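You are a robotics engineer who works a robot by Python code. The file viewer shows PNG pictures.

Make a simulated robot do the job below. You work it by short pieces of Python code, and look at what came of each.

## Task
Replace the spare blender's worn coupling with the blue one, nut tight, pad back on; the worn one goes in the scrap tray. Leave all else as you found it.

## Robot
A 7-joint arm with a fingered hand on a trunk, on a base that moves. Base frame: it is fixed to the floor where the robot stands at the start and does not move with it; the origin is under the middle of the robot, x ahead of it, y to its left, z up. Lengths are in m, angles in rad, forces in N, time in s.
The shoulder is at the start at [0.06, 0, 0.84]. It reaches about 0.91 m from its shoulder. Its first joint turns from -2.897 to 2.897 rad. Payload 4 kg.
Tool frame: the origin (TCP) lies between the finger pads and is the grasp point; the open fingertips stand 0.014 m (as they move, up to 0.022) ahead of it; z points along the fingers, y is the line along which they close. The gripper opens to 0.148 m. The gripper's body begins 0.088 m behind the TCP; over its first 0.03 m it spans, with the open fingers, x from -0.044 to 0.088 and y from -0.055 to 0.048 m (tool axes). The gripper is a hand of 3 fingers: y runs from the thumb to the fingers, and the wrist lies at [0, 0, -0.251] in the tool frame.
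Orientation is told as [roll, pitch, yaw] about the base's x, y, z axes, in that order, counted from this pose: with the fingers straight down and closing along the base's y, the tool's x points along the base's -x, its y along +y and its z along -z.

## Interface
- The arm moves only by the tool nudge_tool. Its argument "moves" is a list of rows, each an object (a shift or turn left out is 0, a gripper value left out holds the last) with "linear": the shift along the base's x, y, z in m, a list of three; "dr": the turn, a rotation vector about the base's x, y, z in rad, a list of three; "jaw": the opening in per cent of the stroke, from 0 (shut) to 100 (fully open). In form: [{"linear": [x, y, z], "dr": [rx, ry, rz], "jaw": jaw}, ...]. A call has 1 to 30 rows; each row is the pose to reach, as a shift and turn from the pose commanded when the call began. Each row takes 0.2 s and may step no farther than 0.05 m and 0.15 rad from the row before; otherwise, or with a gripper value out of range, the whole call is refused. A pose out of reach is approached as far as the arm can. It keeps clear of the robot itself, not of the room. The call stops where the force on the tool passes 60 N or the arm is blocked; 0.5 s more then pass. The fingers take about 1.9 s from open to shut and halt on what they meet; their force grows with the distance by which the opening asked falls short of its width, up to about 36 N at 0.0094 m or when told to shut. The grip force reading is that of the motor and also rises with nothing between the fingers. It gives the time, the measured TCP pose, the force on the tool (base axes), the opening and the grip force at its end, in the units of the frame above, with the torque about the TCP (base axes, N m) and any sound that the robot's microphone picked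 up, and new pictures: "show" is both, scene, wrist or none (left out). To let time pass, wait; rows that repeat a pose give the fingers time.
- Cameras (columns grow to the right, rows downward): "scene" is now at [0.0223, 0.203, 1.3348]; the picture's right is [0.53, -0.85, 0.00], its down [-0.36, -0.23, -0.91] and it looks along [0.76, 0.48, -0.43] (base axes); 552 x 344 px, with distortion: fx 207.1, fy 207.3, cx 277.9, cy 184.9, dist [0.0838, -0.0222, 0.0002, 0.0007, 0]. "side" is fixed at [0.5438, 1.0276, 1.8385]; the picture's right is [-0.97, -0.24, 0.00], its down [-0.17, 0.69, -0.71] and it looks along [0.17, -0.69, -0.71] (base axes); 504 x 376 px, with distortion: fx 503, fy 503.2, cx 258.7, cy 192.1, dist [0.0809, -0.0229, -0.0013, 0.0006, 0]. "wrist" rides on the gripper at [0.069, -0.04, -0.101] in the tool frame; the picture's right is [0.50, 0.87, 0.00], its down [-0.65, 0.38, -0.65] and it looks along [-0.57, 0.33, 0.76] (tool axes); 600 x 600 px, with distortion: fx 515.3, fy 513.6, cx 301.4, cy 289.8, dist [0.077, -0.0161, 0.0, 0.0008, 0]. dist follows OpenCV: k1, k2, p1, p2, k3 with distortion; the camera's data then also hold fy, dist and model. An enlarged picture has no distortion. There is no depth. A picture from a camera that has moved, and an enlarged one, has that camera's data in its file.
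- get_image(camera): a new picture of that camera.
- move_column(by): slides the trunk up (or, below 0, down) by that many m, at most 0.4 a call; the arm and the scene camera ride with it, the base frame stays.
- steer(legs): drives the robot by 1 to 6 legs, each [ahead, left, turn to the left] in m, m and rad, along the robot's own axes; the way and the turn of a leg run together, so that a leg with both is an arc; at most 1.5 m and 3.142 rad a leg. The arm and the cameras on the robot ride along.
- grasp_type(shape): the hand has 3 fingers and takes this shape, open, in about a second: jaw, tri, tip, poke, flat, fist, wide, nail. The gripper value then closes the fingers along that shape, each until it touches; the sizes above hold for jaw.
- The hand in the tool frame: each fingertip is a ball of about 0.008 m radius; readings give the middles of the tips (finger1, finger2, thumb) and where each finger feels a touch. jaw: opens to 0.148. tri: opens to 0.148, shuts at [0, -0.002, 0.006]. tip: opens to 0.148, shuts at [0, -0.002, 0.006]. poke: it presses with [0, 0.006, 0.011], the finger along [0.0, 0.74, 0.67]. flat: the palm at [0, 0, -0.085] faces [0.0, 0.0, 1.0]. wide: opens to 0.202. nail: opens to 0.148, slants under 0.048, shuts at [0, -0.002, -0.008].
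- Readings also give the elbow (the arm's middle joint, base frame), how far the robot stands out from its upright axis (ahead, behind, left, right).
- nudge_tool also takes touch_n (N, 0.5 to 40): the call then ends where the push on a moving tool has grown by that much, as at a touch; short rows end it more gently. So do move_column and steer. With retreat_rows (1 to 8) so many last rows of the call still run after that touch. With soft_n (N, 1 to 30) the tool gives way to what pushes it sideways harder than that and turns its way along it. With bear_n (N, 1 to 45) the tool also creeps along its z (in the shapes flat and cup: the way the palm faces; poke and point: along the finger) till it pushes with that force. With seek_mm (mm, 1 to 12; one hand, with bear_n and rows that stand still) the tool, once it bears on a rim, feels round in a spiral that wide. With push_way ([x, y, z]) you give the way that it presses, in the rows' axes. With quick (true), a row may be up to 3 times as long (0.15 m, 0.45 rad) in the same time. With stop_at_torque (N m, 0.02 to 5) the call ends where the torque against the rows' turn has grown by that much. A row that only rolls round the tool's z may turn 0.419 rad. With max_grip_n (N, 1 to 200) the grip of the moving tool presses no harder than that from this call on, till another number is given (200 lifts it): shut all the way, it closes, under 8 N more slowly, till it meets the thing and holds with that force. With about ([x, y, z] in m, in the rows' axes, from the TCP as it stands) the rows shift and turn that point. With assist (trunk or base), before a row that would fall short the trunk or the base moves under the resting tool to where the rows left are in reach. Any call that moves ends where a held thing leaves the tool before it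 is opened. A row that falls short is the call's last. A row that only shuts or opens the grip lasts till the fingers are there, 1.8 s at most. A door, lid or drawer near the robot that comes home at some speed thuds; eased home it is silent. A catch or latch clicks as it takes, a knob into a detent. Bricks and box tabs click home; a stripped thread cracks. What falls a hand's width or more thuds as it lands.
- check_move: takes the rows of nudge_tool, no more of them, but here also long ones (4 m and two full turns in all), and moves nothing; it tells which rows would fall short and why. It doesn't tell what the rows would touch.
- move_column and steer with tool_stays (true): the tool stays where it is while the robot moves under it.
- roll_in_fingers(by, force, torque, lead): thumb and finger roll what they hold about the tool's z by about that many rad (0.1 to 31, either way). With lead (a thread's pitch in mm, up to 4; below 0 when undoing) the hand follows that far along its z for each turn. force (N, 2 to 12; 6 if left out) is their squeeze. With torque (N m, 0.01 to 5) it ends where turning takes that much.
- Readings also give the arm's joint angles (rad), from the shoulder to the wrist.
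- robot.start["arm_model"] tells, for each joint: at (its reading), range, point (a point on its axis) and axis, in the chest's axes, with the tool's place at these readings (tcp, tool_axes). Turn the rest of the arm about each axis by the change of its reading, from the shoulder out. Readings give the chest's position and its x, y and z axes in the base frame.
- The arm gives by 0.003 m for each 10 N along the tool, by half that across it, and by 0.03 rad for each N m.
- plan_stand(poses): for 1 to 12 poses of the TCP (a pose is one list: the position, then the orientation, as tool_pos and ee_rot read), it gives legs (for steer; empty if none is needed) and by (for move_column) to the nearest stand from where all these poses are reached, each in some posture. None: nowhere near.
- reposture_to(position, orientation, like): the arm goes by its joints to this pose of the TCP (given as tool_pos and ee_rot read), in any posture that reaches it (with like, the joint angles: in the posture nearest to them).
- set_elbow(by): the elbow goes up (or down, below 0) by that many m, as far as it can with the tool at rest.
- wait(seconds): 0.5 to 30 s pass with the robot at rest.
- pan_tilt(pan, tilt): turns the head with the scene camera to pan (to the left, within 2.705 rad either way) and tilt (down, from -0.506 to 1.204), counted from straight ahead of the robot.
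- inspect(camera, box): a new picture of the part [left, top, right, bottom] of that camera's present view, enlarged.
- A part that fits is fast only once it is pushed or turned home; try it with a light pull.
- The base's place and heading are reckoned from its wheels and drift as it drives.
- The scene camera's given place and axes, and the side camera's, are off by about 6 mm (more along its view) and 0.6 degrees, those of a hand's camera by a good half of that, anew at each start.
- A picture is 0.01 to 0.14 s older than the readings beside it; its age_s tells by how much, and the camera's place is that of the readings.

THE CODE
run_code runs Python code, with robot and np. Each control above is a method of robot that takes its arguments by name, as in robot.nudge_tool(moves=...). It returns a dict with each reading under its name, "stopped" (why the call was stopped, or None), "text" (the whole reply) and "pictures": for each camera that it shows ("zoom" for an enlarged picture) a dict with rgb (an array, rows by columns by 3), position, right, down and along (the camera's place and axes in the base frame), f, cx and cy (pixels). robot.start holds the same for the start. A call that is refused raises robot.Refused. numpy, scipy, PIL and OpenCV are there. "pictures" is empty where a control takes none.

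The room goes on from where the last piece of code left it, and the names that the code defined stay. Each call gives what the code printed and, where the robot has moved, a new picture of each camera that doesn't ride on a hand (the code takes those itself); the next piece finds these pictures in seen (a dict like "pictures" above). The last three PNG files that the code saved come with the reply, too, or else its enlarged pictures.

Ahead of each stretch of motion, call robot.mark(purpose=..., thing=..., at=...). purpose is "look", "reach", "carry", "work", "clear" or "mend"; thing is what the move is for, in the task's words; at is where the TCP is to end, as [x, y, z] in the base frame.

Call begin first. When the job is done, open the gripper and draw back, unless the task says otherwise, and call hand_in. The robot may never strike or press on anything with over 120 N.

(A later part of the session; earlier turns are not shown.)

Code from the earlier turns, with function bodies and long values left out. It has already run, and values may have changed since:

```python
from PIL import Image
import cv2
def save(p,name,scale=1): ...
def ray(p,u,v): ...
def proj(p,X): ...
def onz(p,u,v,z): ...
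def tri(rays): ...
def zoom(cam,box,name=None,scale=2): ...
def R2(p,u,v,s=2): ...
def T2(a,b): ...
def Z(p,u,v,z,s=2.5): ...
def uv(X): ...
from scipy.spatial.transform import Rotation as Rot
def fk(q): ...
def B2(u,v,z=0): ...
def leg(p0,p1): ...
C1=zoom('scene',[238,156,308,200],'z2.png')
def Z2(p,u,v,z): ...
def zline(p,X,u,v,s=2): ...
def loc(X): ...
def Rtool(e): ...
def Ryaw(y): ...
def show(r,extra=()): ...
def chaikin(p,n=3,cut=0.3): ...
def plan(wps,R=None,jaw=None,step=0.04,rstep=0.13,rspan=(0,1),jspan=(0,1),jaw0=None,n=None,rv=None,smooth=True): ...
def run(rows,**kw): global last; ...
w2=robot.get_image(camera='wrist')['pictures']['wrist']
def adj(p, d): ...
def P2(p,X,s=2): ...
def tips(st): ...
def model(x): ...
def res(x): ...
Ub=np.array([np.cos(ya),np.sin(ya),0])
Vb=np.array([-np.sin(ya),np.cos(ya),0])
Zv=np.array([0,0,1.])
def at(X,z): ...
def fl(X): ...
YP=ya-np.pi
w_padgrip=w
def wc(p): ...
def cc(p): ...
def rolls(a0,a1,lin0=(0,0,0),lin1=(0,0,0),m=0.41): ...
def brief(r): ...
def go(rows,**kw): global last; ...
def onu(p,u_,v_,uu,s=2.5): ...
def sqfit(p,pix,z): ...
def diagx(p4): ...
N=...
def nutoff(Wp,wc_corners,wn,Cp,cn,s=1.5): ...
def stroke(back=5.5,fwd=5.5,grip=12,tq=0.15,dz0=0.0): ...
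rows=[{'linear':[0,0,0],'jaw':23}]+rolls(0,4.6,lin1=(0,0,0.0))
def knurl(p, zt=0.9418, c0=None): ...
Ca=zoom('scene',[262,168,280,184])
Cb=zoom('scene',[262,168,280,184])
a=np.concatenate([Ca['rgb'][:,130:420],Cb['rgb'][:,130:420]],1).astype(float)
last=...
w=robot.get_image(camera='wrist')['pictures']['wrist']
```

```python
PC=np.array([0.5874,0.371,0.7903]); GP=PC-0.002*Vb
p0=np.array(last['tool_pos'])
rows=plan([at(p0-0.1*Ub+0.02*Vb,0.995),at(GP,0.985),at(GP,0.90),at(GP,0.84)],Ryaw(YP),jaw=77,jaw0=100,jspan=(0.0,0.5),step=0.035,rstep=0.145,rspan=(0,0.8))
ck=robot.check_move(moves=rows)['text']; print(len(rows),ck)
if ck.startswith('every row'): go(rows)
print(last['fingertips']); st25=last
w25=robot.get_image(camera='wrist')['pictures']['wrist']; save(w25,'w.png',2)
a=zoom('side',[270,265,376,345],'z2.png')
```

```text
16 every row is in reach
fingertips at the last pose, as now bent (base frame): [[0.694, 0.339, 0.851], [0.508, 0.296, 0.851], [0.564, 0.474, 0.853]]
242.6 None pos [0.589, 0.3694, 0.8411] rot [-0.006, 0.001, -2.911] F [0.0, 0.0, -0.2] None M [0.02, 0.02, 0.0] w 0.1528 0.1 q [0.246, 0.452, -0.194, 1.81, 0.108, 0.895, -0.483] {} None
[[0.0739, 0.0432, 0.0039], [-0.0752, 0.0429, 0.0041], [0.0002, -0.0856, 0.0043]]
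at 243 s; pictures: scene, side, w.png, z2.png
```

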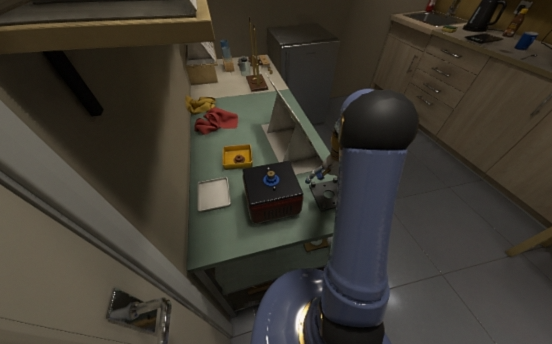

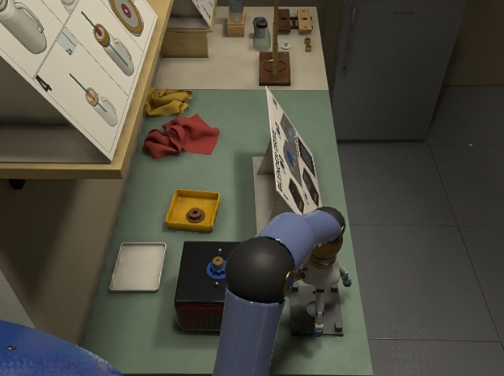

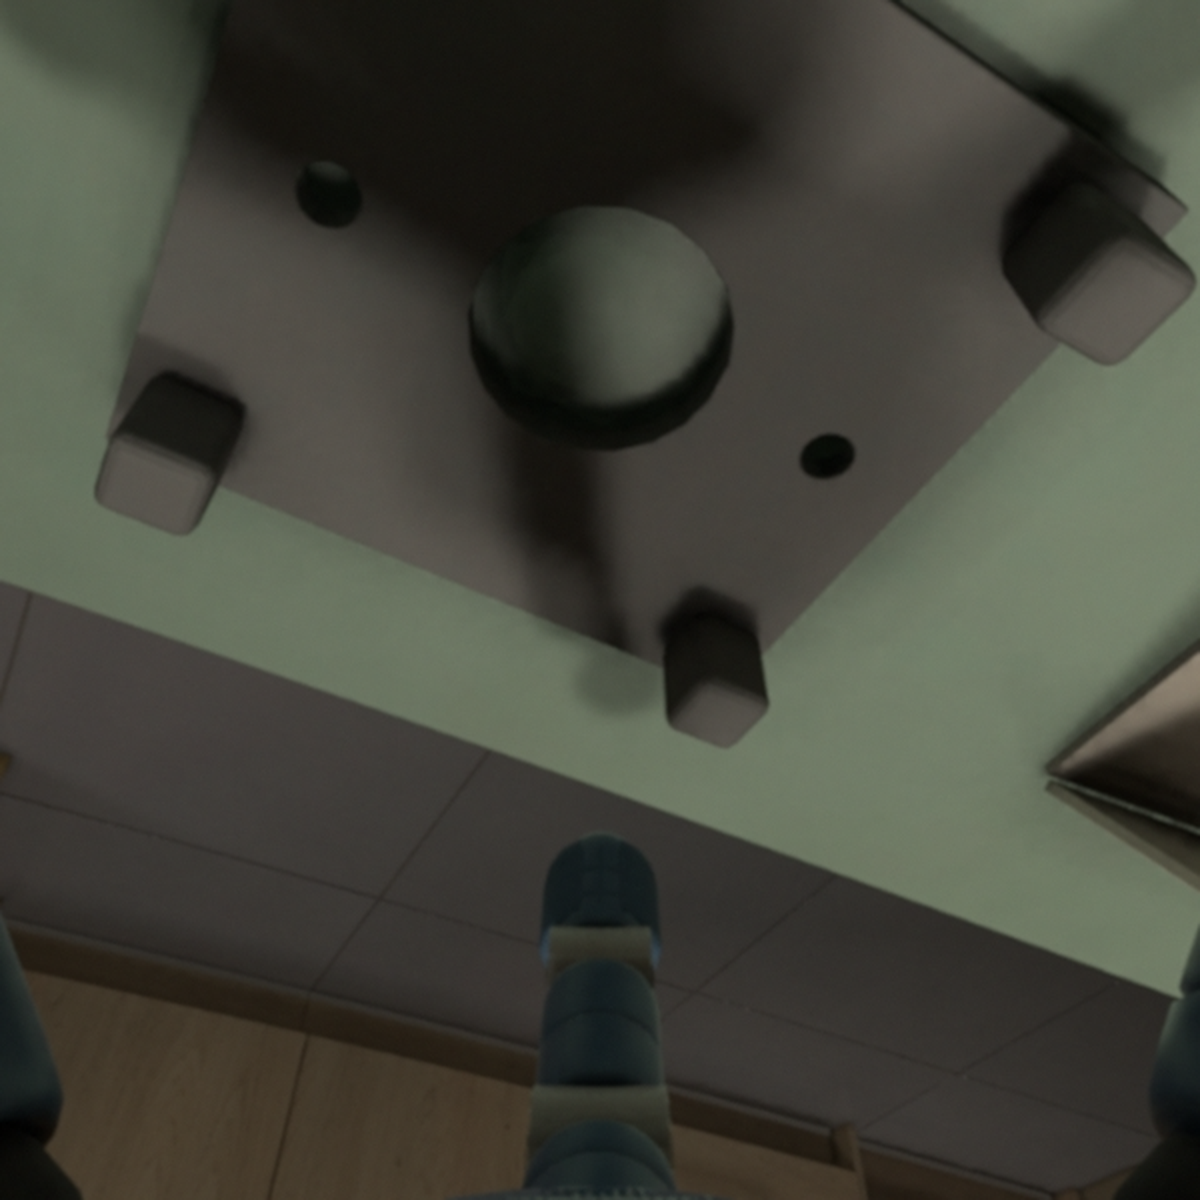

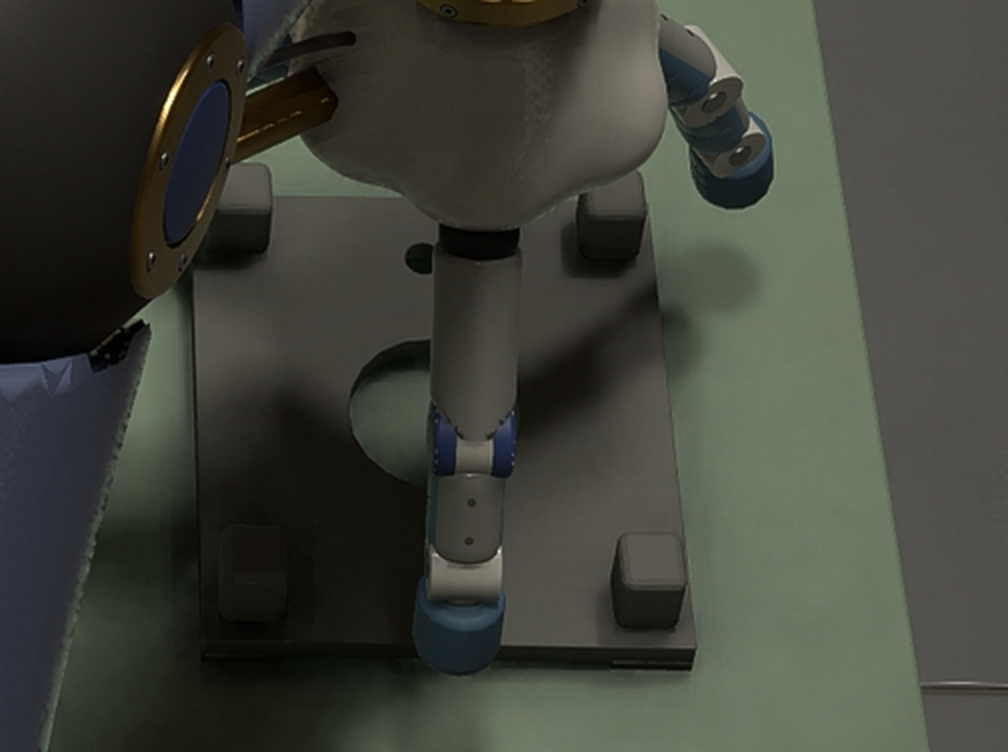

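```python
q=wc(w25); hl=Z2(q,329,194,0.7907);hr=Z2(q,827,455,0.7907); d=hl-hr
PC=(hl+hr)/2; py=np.arctan2(d[1],d[0])-np.pi/2; print(PC,np.degrees(py),np.linalg.norm(d))
d=at(PC-0.002*Vb,0.7952)-last['tool_pos']; print(d)
rv=Rot.from_matrix(Ryaw(py-np.pi)@Rtool(last['ee_rot']).T).as_rotvec()
rows=[{'linear':fl([d[0]*min(1,2*f),d[1]*min(1,2*f),d[2]*f]),'dr':fl(rv*min(1,2*f))} for f in (0.12,0.34,0.58,0.78,0.92,1.0)]
go(rows)
w26=robot.get_image(camera='wrist')['pictures']['wrist']
if not last['stopped'] and abs(last['wrist_force'][2])<4:
    dz=0.7952-last['tool_pos'][2]
    go([{'linear':[0,0,float(np.clip(dz,-0.002,0.001))],'jaw':0}],max_grip_n=12)
print(last['fingertips']); st26=last
w26=robot.get_image(camera='wrist')['pictures']['wrist']; save(w26,'w.png',2)
a=zoom('side',[270,265,376,345],'z2.png')
```

```text
[0.5868 0.3699 0.7907] 13.628030152179937 0.09126458290956062
[-0.0017 -0.0014 -0.0459]
244.2 None pos [0.5874, 0.37, 0.7955] rot [0.002, -0.001, -2.904] F [0.0, 0.3, 1.1] None M [0.0, 0.02, 0.03] w 0.1528 0.0 q [0.265, 0.529, -0.176, 1.848, 0.129, 0.771, -0.515] {} None
246.4 None pos [0.5875, 0.3695, 0.7951] rot [0.002, -0.001, -2.904] F [0.3, 2.2, 2.9] None M [0.02, 0.0, -0.05] w 0.1341 12.2 q [0.265, 0.532, -0.176, 1.845, 0.129, 0.773, -0.513] {} [[0.06, 0.0359, 0.0062], [-0.0601, 0.0373, 0.0061], [0.001, -0.0649, 0.0053]]
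[[0.065, 0.0361, 0.0065], [-0.0654, 0.0369, 0.0067], [0.0004, -0.0707, 0.0071]]
at 246 s; pictures: scene, side, w.png, z2.png
```

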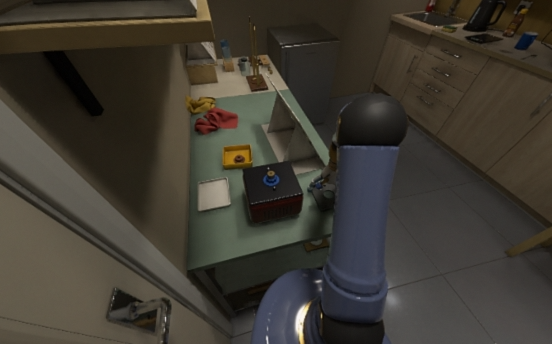

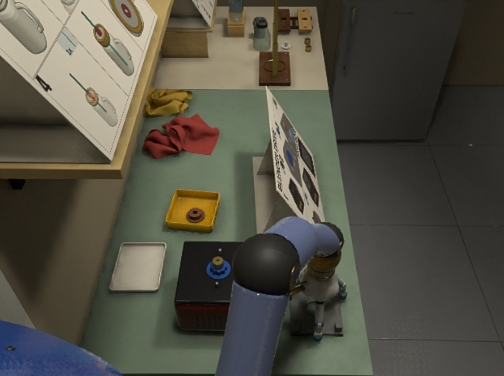

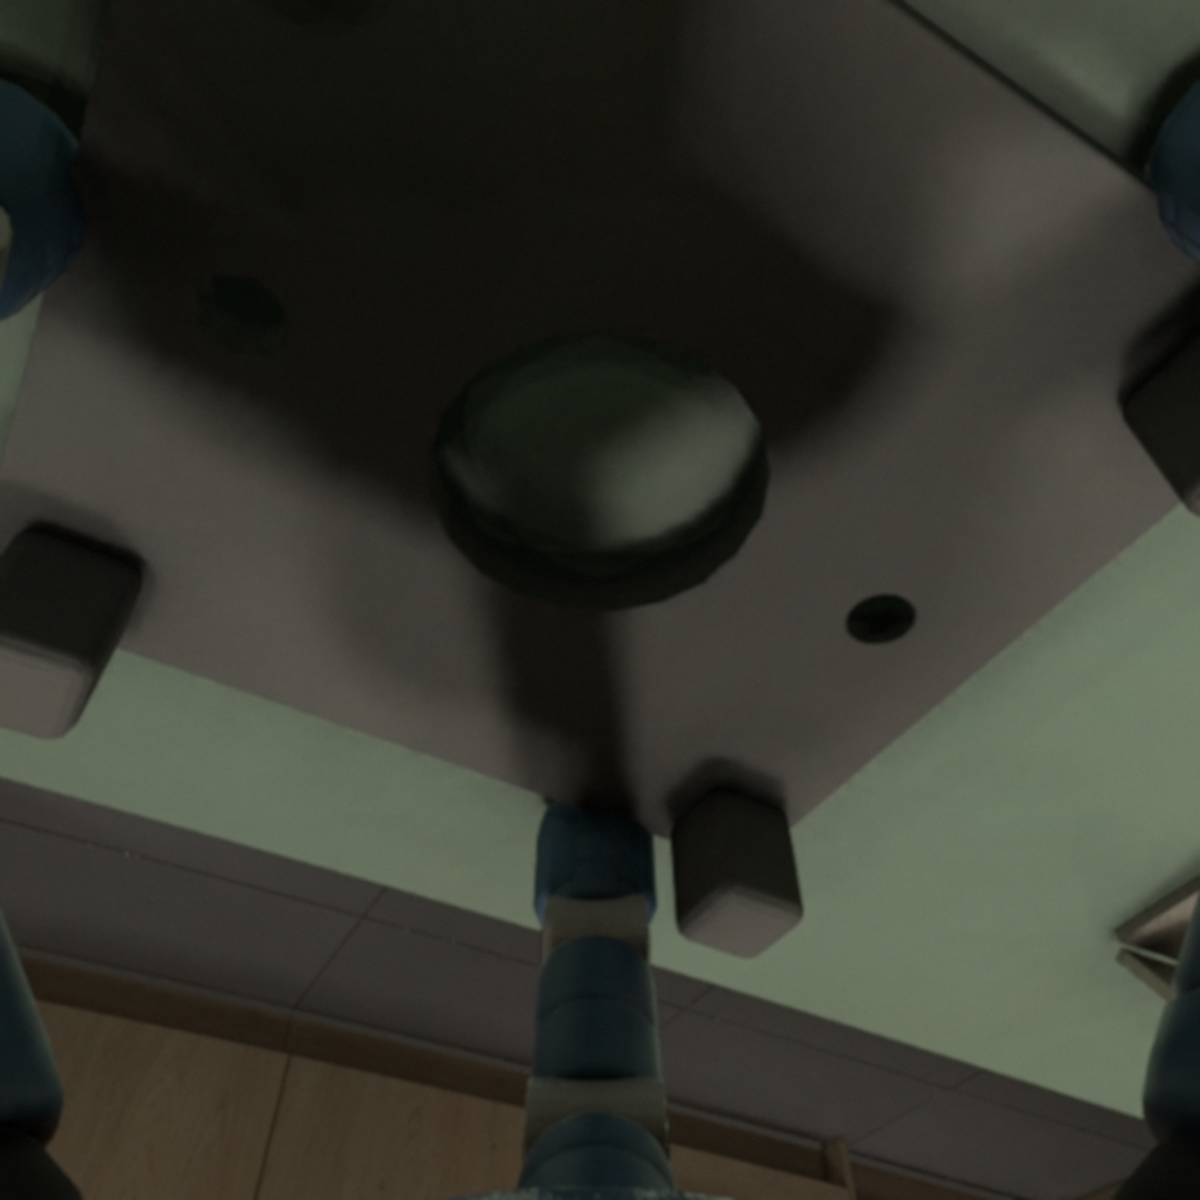

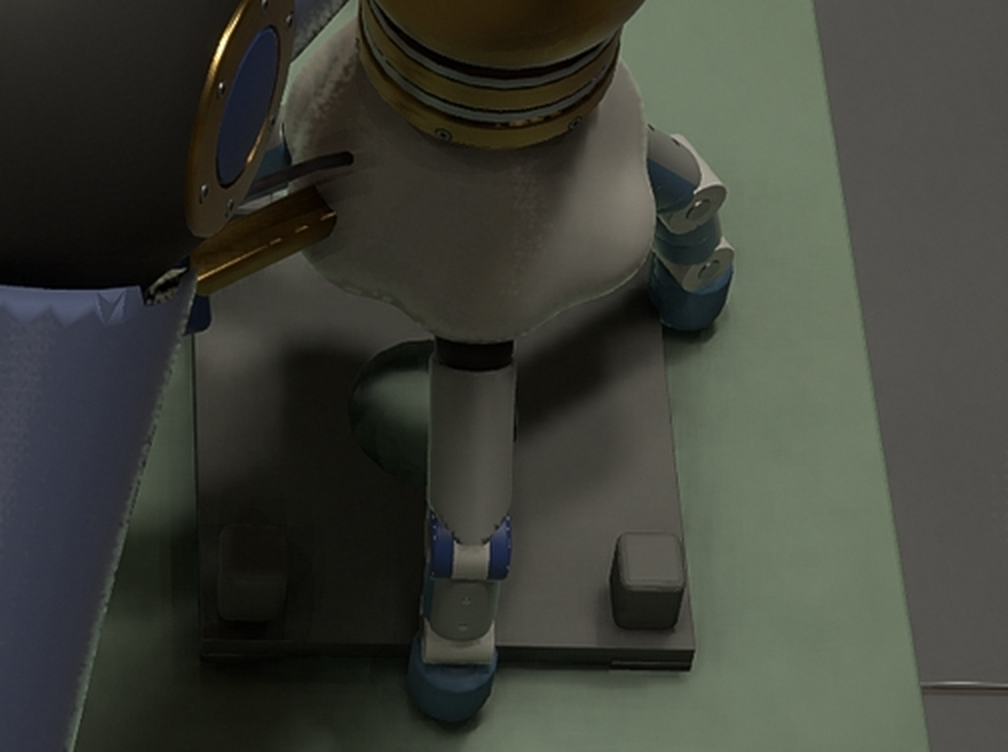

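```python
p0=np.array(last['tool_pos']); GB=np.array([0.8124,0.4008,0])
robot.mark(purpose='carry',thing='the pad',at=fl(at(GB,0.925)))
rows=plan([at(p0,0.90),at(p0,0.995),at(GB-0.05*Ub,0.995),at(GB,0.995),at(GB,0.97),at(GB,0.944)],Ryaw(YP),step=0.032)
print(len(rows),np.round([np.array(r_['linear'])+p0 for r_ in rows],3)); go(rows)
st27=last
w27=robot.get_image(camera='wrist')['pictures']['wrist']; save(w27,'w.png',2)
C27=zoom('scene',[240,146,310,204],'z2.png')
```

```text
18 [[0.588 0.37  0.799]
 [0.588 0.37  0.811]
 [0.588 0.37  0.831]
 [0.588 0.37  0.86 ]
 [0.588 0.37  0.892]
 [0.588 0.37  0.924]
 [0.588 0.37  0.955]
 [0.605 0.371 0.981]
 [0.635 0.375 0.992]
 [0.667 0.378 0.995]
 [0.698 0.382 0.995]
 [0.73  0.386 0.995]
 [0.762 0.39  0.995]
 [0.793 0.396 0.995]
 [0.812 0.401 0.98 ]
 [0.812 0.401 0.96 ]
 [0.812 0.401 0.948]
 [0.812 0.401 0.944]]
250.5 None pos [0.8109, 0.3988, 0.9424] rot [0.0, -0.001, -2.904] F [0.7, -0.5, -1.3] None M [-0.03, -0.02, -0.02] w 0.1338 11.5 q [-0.131, 0.286, -0.026, 1.709, 0.009, 1.145, 0.099] {} [[0.06, 0.0373, 0.0062], [-0.06, 0.0376, 0.0059], [-0.0002, -0.063, 0.006]]
at 250 s; pictures: scene, side, w.png, z2.png
```

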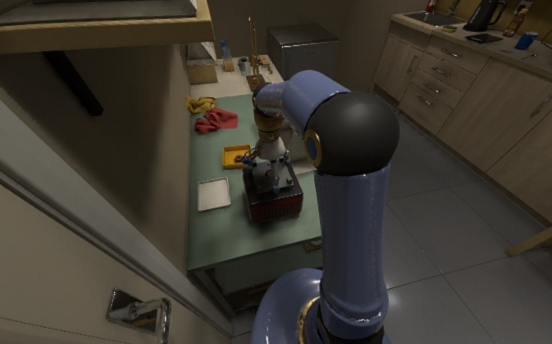

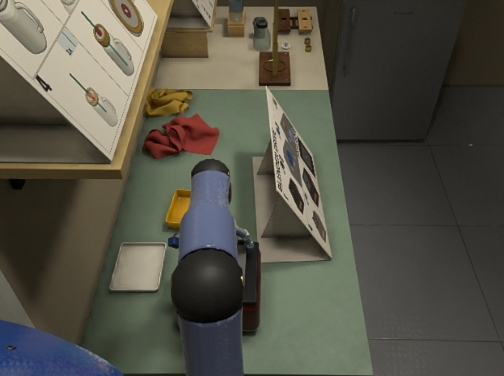

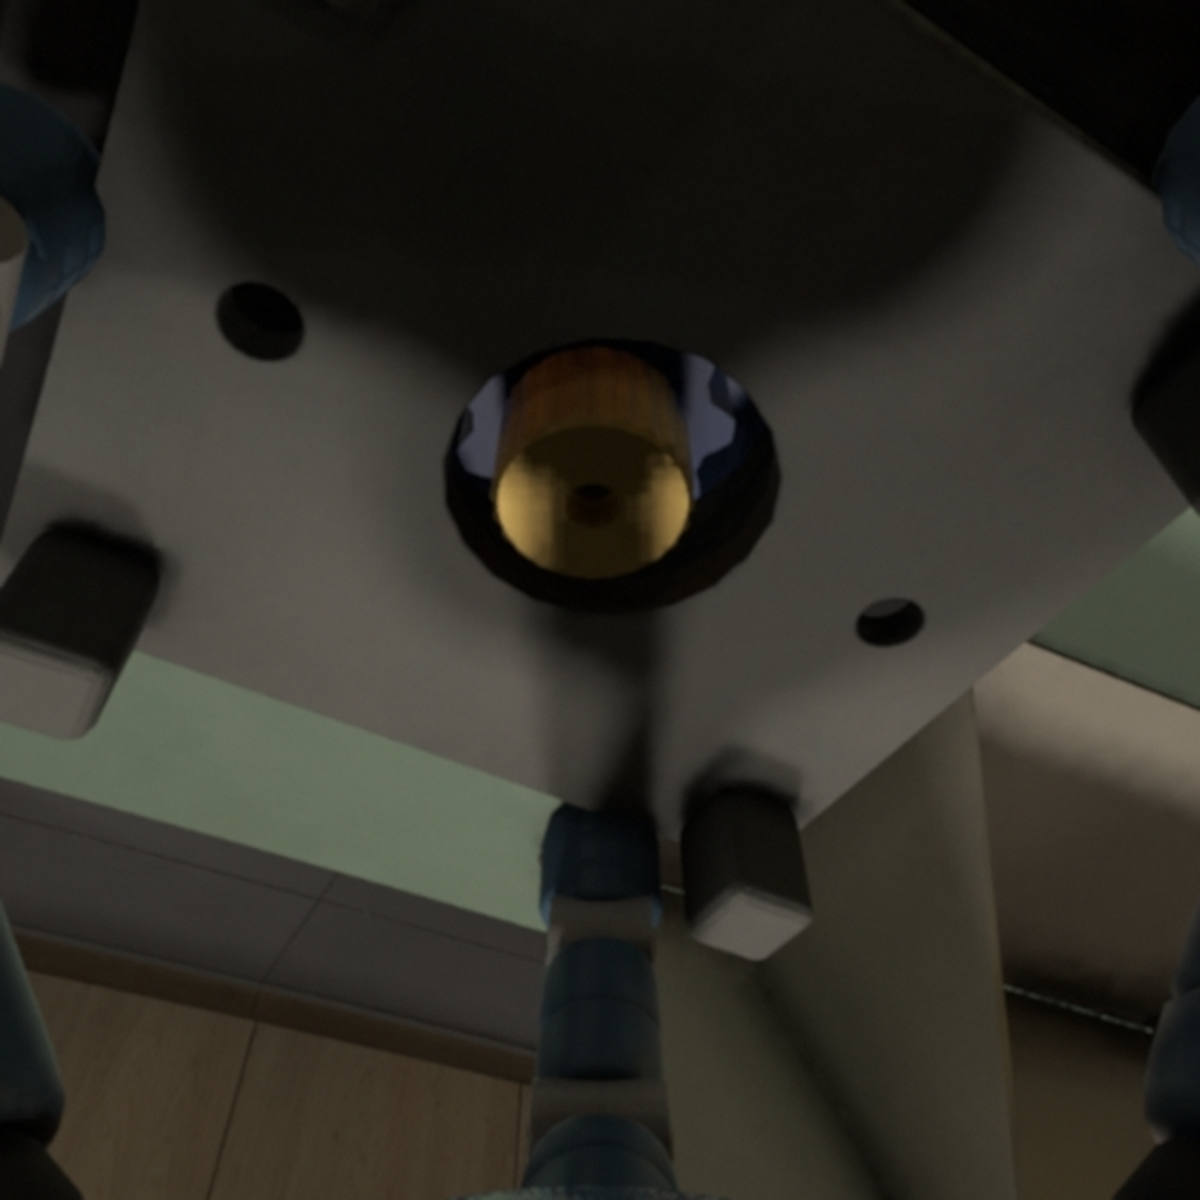

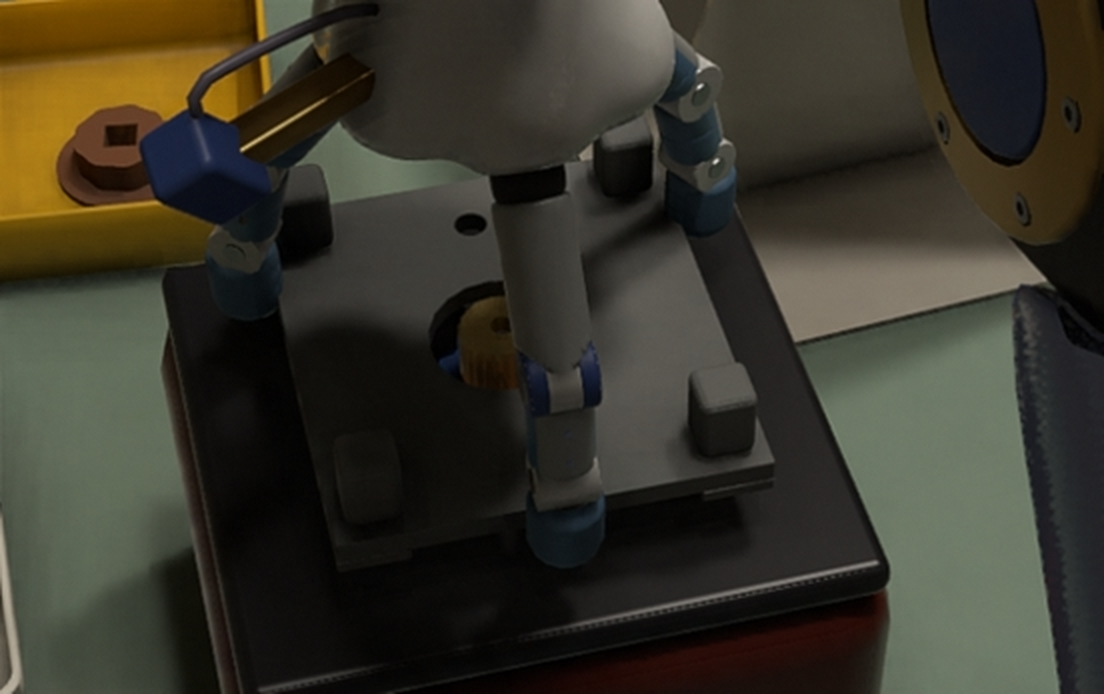

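```python
def padrel(w,hl,hr,nut,zp):
    q=wc(w); a=Z2(q,*hl,zp); b=Z2(q,*hr,zp); n=Z2(q,*nut,0.9421); d=a-b
    return (a+b)/2,n,((a+b)/2-n)[:2],np.degrees(np.arctan2(d[1],d[0]))-90,np.linalg.norm(d)
print('orig hover',padrel(w2,(330,160),(827,431),(601,379),0.9195))
print('gripped',padrel(w_padgrip,(227,311),(875,618),(591,603),0.9195))
for zp in (0.9365,0.9375,0.9385): print(zp,padrel(w27,(260,321),(890,622),(593,504),zp))
q=cc(C27)
for zp in (0.9365,0.9375,0.9385):
    print(zp,'scene now',loc(Z2(q,774,463,zp))[:2],loc(Z2(q,335,547,zp))[:2],loc(Z2(q,470,224,zp))[:2])
q=cc(C1); print('scene orig',loc(Z2(q,873,514,0.9195))[:2],loc(Z2(q,305,630,0.9195))[:2],loc(Z2(q,477,201,0.9195))[:2])
```

```text
orig hover (array([0.8115, 0.4023, 0.9195]), array([0.8116, 0.4022, 0.9421]), array([-0.    ,  0.0001]), np.float64(13.577181529728776), np.float64(0.09237868084916373))
gripped (array([0.8109, 0.4026, 0.9195]), array([0.811 , 0.4019, 0.9421]), array([-0.0001,  0.0007]), np.float64(13.719966301959829), np.float64(0.0929104366892358))
0.9365 (array([0.8118, 0.3987, 0.9365]), array([0.8116, 0.4017, 0.9421]), array([ 0.0002, -0.0029]), np.float64(13.363624594527877), np.float64(0.09139946697165625))
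0.9375 (array([0.8123, 0.3992, 0.9375]), array([0.8116, 0.4017, 0.9421]), array([ 0.0008, -0.0024]), np.float64(13.363624594527892), np.float64(0.09055080431131511))
0.9385 (array([0.8128, 0.3997, 0.9385]), array([0.8116, 0.4017, 0.9421]), array([ 0.0013, -0.0019]), np.float64(13.363624594527849), np.float64(0.08970214165097387))
0.9365 scene now [-0.0601  0.0613] [0.0585 0.0601] [-0.0013 -0.0497]
0.9375 scene now [-0.0598  0.0622] [0.0585 0.061 ] [-0.0011 -0.0486]
0.9385 scene now [-0.0595  0.063 ] [0.0586 0.0618] [-0.001  -0.0476]
scene orig [-0.0597  0.0633] [0.0591 0.0635] [-0.0003 -0.0472]
at 250 s; pictures: none, as the robot has not moved
```

```python
d=0.0008*Ub+0.0029*Vb; rv=[0,0,float(np.radians(0.35))]
rows=[{'linear':fl(d*f-z*Zv),'dr':rv} for f,z in ((0.6,0.001),(1,0.003),(1,0.005),(1,0.007),(1,0.009),(1,0.011),(1,0.013),(1,0.015),(1,0.0165),(1,0.018),(1,0.0195),(1,0.021))]
go(rows,touch_n=5); st28=last
w28=robot.get_image(camera='wrist')['pictures']['wrist']; save(w28,'w.png',2)
C28=zoom('scene',[240,146,310,204],'z2.png')
```

```text
252.3 stopped in row 7: the force on the tool changed by as much as was asked; the commanded pose now lies on the row's line, as far along as the tool got pos [0.8126, 0.4018, 0.9372] rot [0.003, -0.002, -2.894] F [0.3, 0.8, 0.6] None M [0.07, 0.03, 0.02] w 0.1336 11.8 q [-0.131, 0.286, -0.024, 1.728, 0.007, 1.127, 0.094] {} [[0.0604, 0.0375, 0.0058], [-0.06, 0.0381, 0.0053], [0.0003, -0.0634, 0.0071]]
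at 252 s; pictures: scene, side, w.png, z2.png
```

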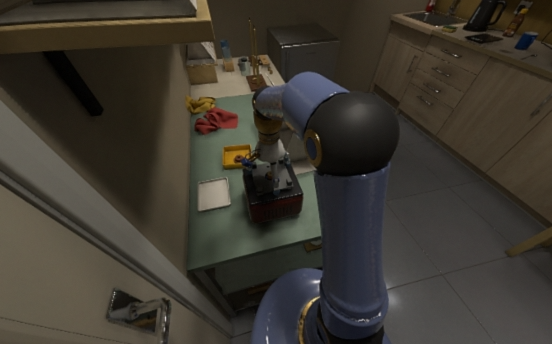

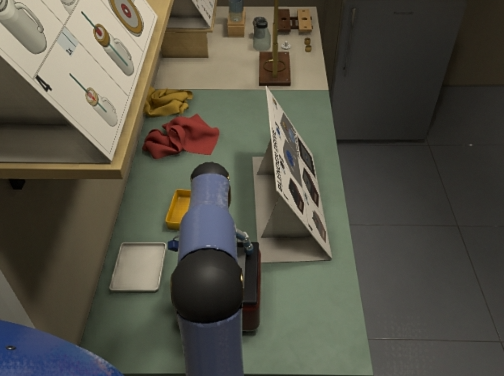

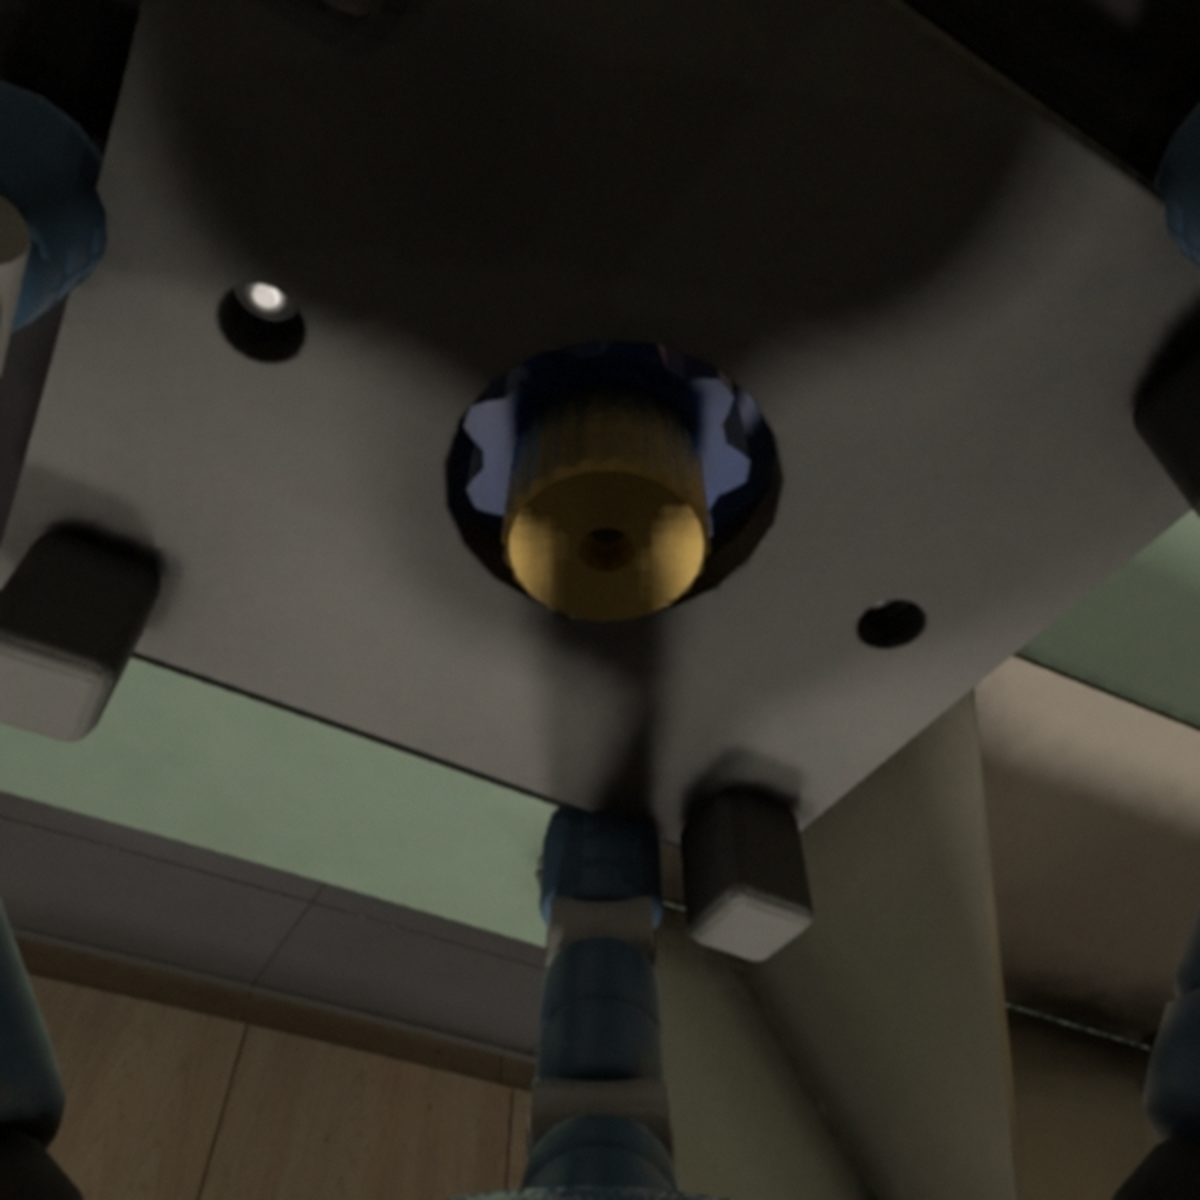

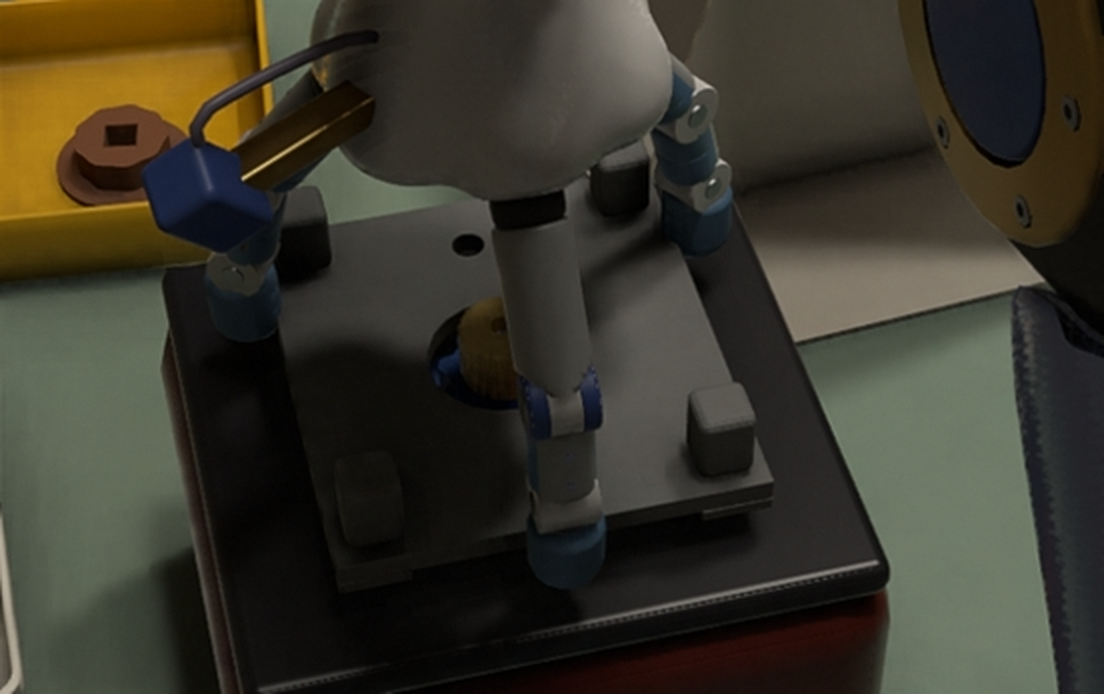

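```python
Ha=zoom('wrist',[85,115,185,215]); Hb=zoom('wrist',[395,262,495,362]); Hc=zoom('wrist',[210,160,410,360])
a=np.concatenate([Ha['rgb'],Hb['rgb']],1).astype(float)
Image.fromarray((255*np.clip(a/160,0,1)**0.6).astype(np.uint8)).save('z1.png')
a=Hc['rgb'].astype(float); Image.fromarray((255*np.clip(a/160,0,1)**0.6).astype(np.uint8)).resize((1200,1200),Image.LANCZOS).save('z2.png')
for zp in (0.929,0.930,0.931,0.932): print(zp,padrel(w28,(261,322),(891,623),(606,549),zp))
print('pinL',Z2(wc(w28),267,297,0.924)-0.046*Vb,'ref',Z2(wc(w_padgrip),222,337,0.924)-0.046*Vb)
q=cc(C28)
for zp in (0.929,0.930,0.931): print(zp,'scene now',loc(Z2(q,773,483,zp))[:2],loc(Z2(q,337,570,zp))[:2],loc(Z2(q,468,244,zp))[:2])
```

```text
0.929 (array([0.8115, 0.4017, 0.929 ]), array([0.8115, 0.4028, 0.9421]), array([ 0.    , -0.0011]), np.float64(13.976307356675008), np.float64(0.09326946280668219))
0.93 (array([0.812 , 0.4022, 0.93  ]), array([0.8115, 0.4028, 0.9421]), array([ 0.0005, -0.0006]), np.float64(13.976307356675065), np.float64(0.09242001446229335))
0.931 (array([0.8125, 0.4027, 0.931 ]), array([0.8115, 0.4028, 0.9421]), array([ 0.001 , -0.0001]), np.float64(13.976307356675065), np.float64(0.09157056611790443))
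0.932 (array([0.813 , 0.4032, 0.932 ]), array([0.8115, 0.4028, 0.9421]), array([0.0016, 0.0004]), np.float64(13.97630735667505), np.float64(0.09072111777351556))
pinL [0.8113 0.403  0.924 ] ref [0.8104 0.4021 0.924 ]
0.929 scene now [-0.06   0.062] [0.0589 0.0618] [-0.0003 -0.0493]
0.93 scene now [-0.0597  0.0628] [0.059  0.0626] [-0.0001 -0.0483]
0.931 scene now [-0.0594  0.0636] [0.059  0.0634] [ 0.     -0.0472]
at 252 s; pictures: z1.png, z2.png
```

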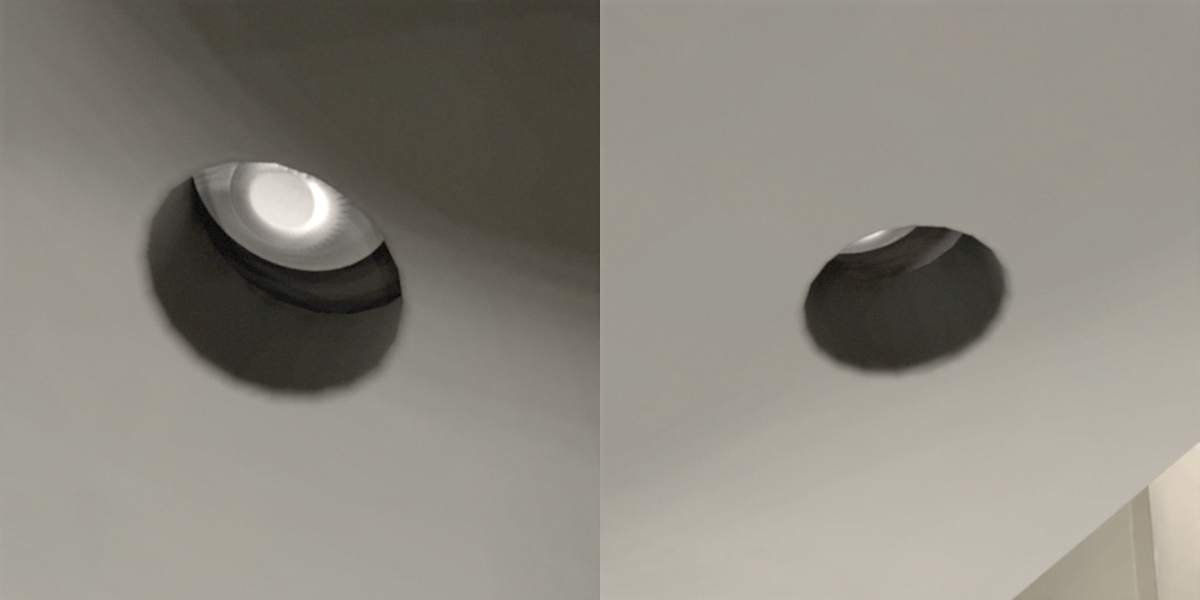

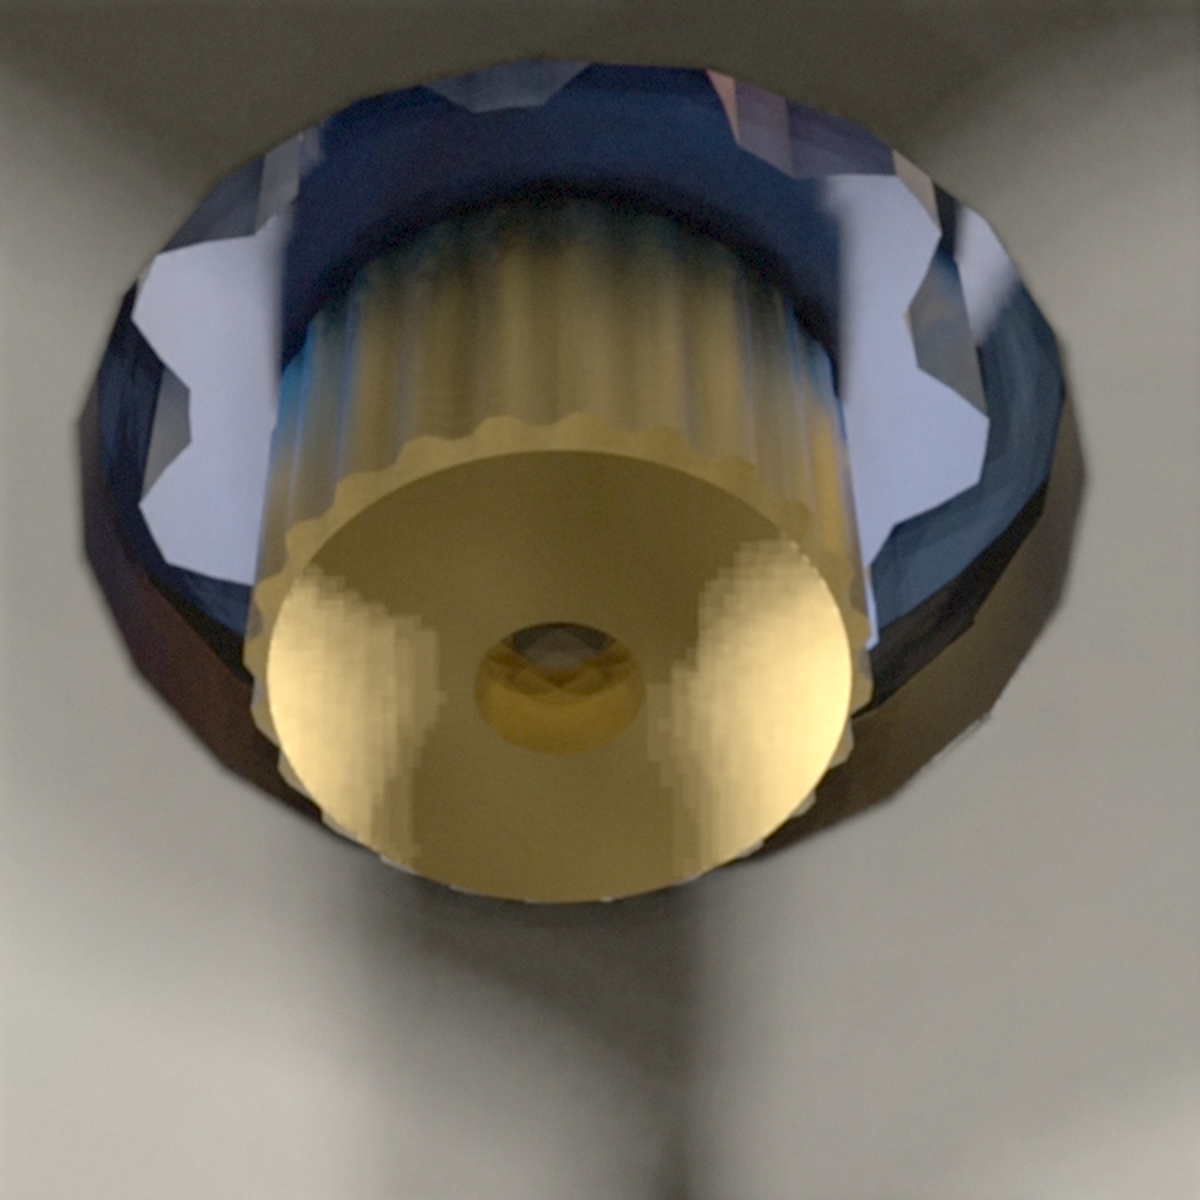

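```python
d=-0.0003*Ub+0.001*Vb; rv=[0,0,float(np.radians(-0.3))]
rows=[{'linear':fl(d-z*Zv),'dr':rv} for z in (0.0,0.001,0.0022,0.0036,0.005,0.0065,0.008,0.0095,0.011,0.0125,0.014,0.0155)]
go(rows,touch_n=9); st29=last; print(last['text'].split('head pan')[1])
w29=robot.get_image(camera='wrist')['pictures']['wrist']; save(w29,'w.png',2)
C29=zoom('scene',[240,146,310,204],'z2.png')
```

```text
255.2 stopped in row 12: the force on the tool changed by as much as was asked; the commanded pose now lies on the row's line, as far along as the tool got pos [0.8116, 0.4039, 0.9257] rot [0.001, -0.002, -2.894] F [0.7, -0.1, 0.4] None M [0.05, 0.0, -0.02] w 0.1344 12.1 q [-0.131, 0.291, -0.023, 1.752, 0.007, 1.096, 0.094] {} [[0.06, 0.0382, 0.0065], [-0.0594, 0.0384, 0.0056], [0.0, -0.0629, 0.0059]]
, tilt: [-0.248, 0.852]
stopped in row 12: the force on the tool changed by as much as was asked; the commanded pose now lies on the row's line, as far along as the tool got
at 255 s; pictures: scene, side, w.png, z2.png
```

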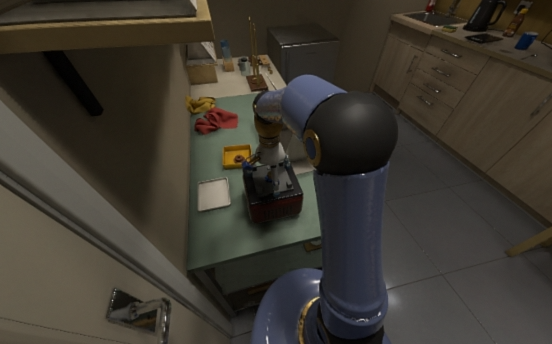

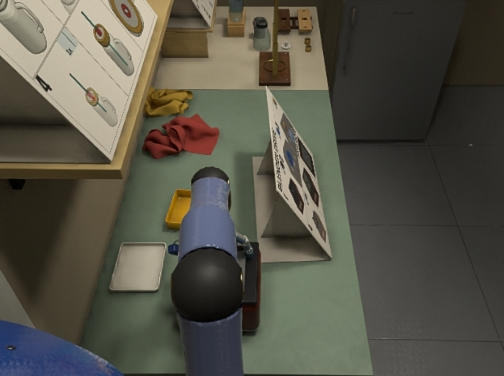

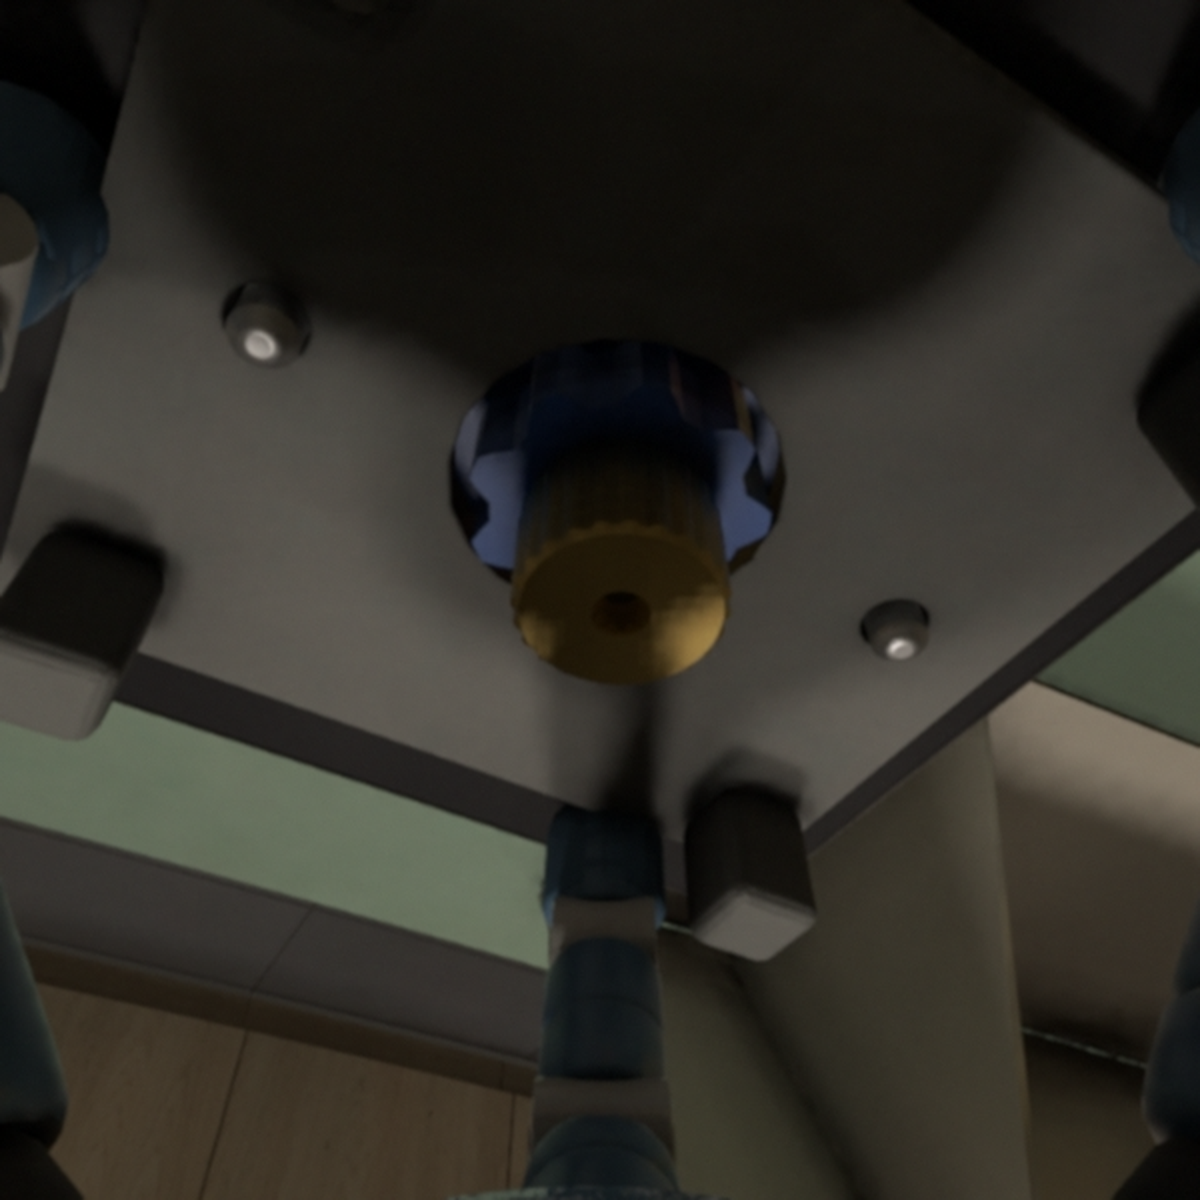

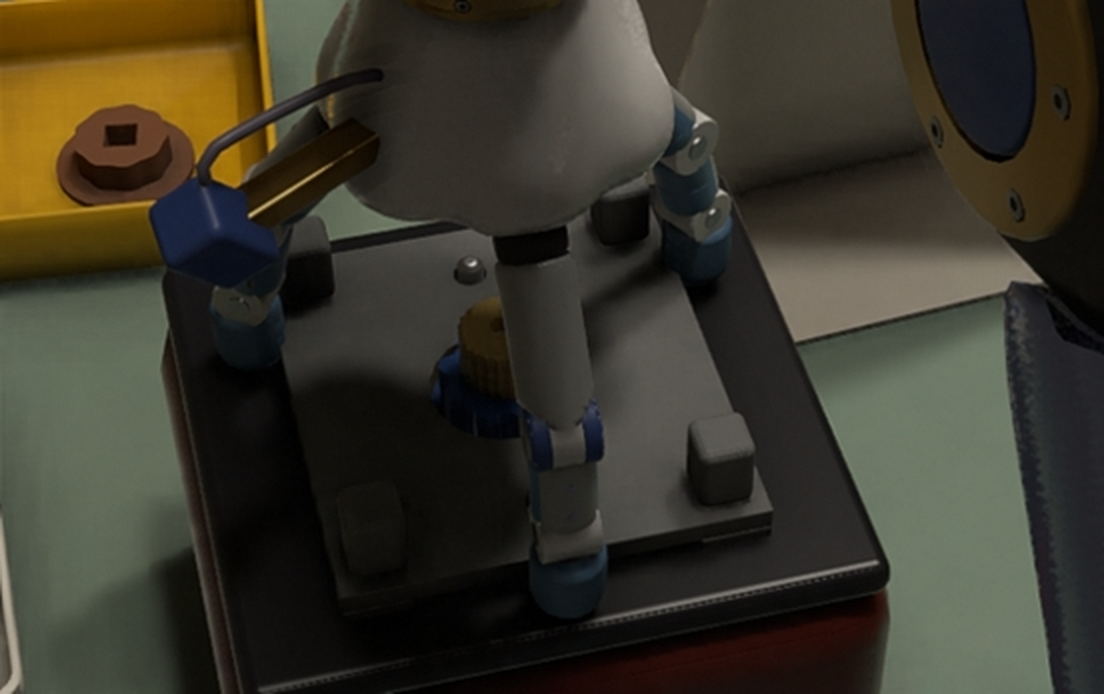

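```python
p0=np.array(last['tool_pos']); END=at(p0+0.09*Vb-0.07*Ub,1.06)
robot.mark(purpose='clear',thing='the pad',at=fl(END))
go([{'linear':[0,0,0],'jaw':84}]); print(last['fingertips'])
if not last.get('touch'):
    rows=plan([at(p0,1.0),END],step=0.03); print(len(rows)); go(rows)
Cf=zoom('scene',[238,156,308,200],'z1.png')
w=robot.get_image(camera='wrist')['pictures']['wrist']; save(w,'w.png',1.5)
Af=zoom('side',[100,170,290,340],'z3.png')
```

```text
256.8 None pos [0.8114, 0.4038, 0.9251] rot [0.004, -0.002, -2.894] F [0.1, 0.3, 0.7] [0.35, 0.05, 0.4] M [-0.01, 0.01, 0.01] w 0.1693 0.0 q [-0.131, 0.29, -0.023, 1.758, 0.007, 1.091, 0.093] {} None
[[0.08, 0.0463, -0.0013], [-0.0804, 0.0468, -0.0002], [-0.0003, -0.0927, -0.0012]]
9
259.0 None pos [0.721, 0.4757, 1.0595] rot [0.004, 0.004, -2.894] F [-0.7, 0.4, 0.3] None M [-0.03, 0.0, 0.0] w 0.1695 0.0 q [-0.033, -0.056, -0.094, 1.759, -0.003, 1.433, -0.072] {} None
at 259 s; pictures: scene, side, z1.png, w.png, z3.png
```

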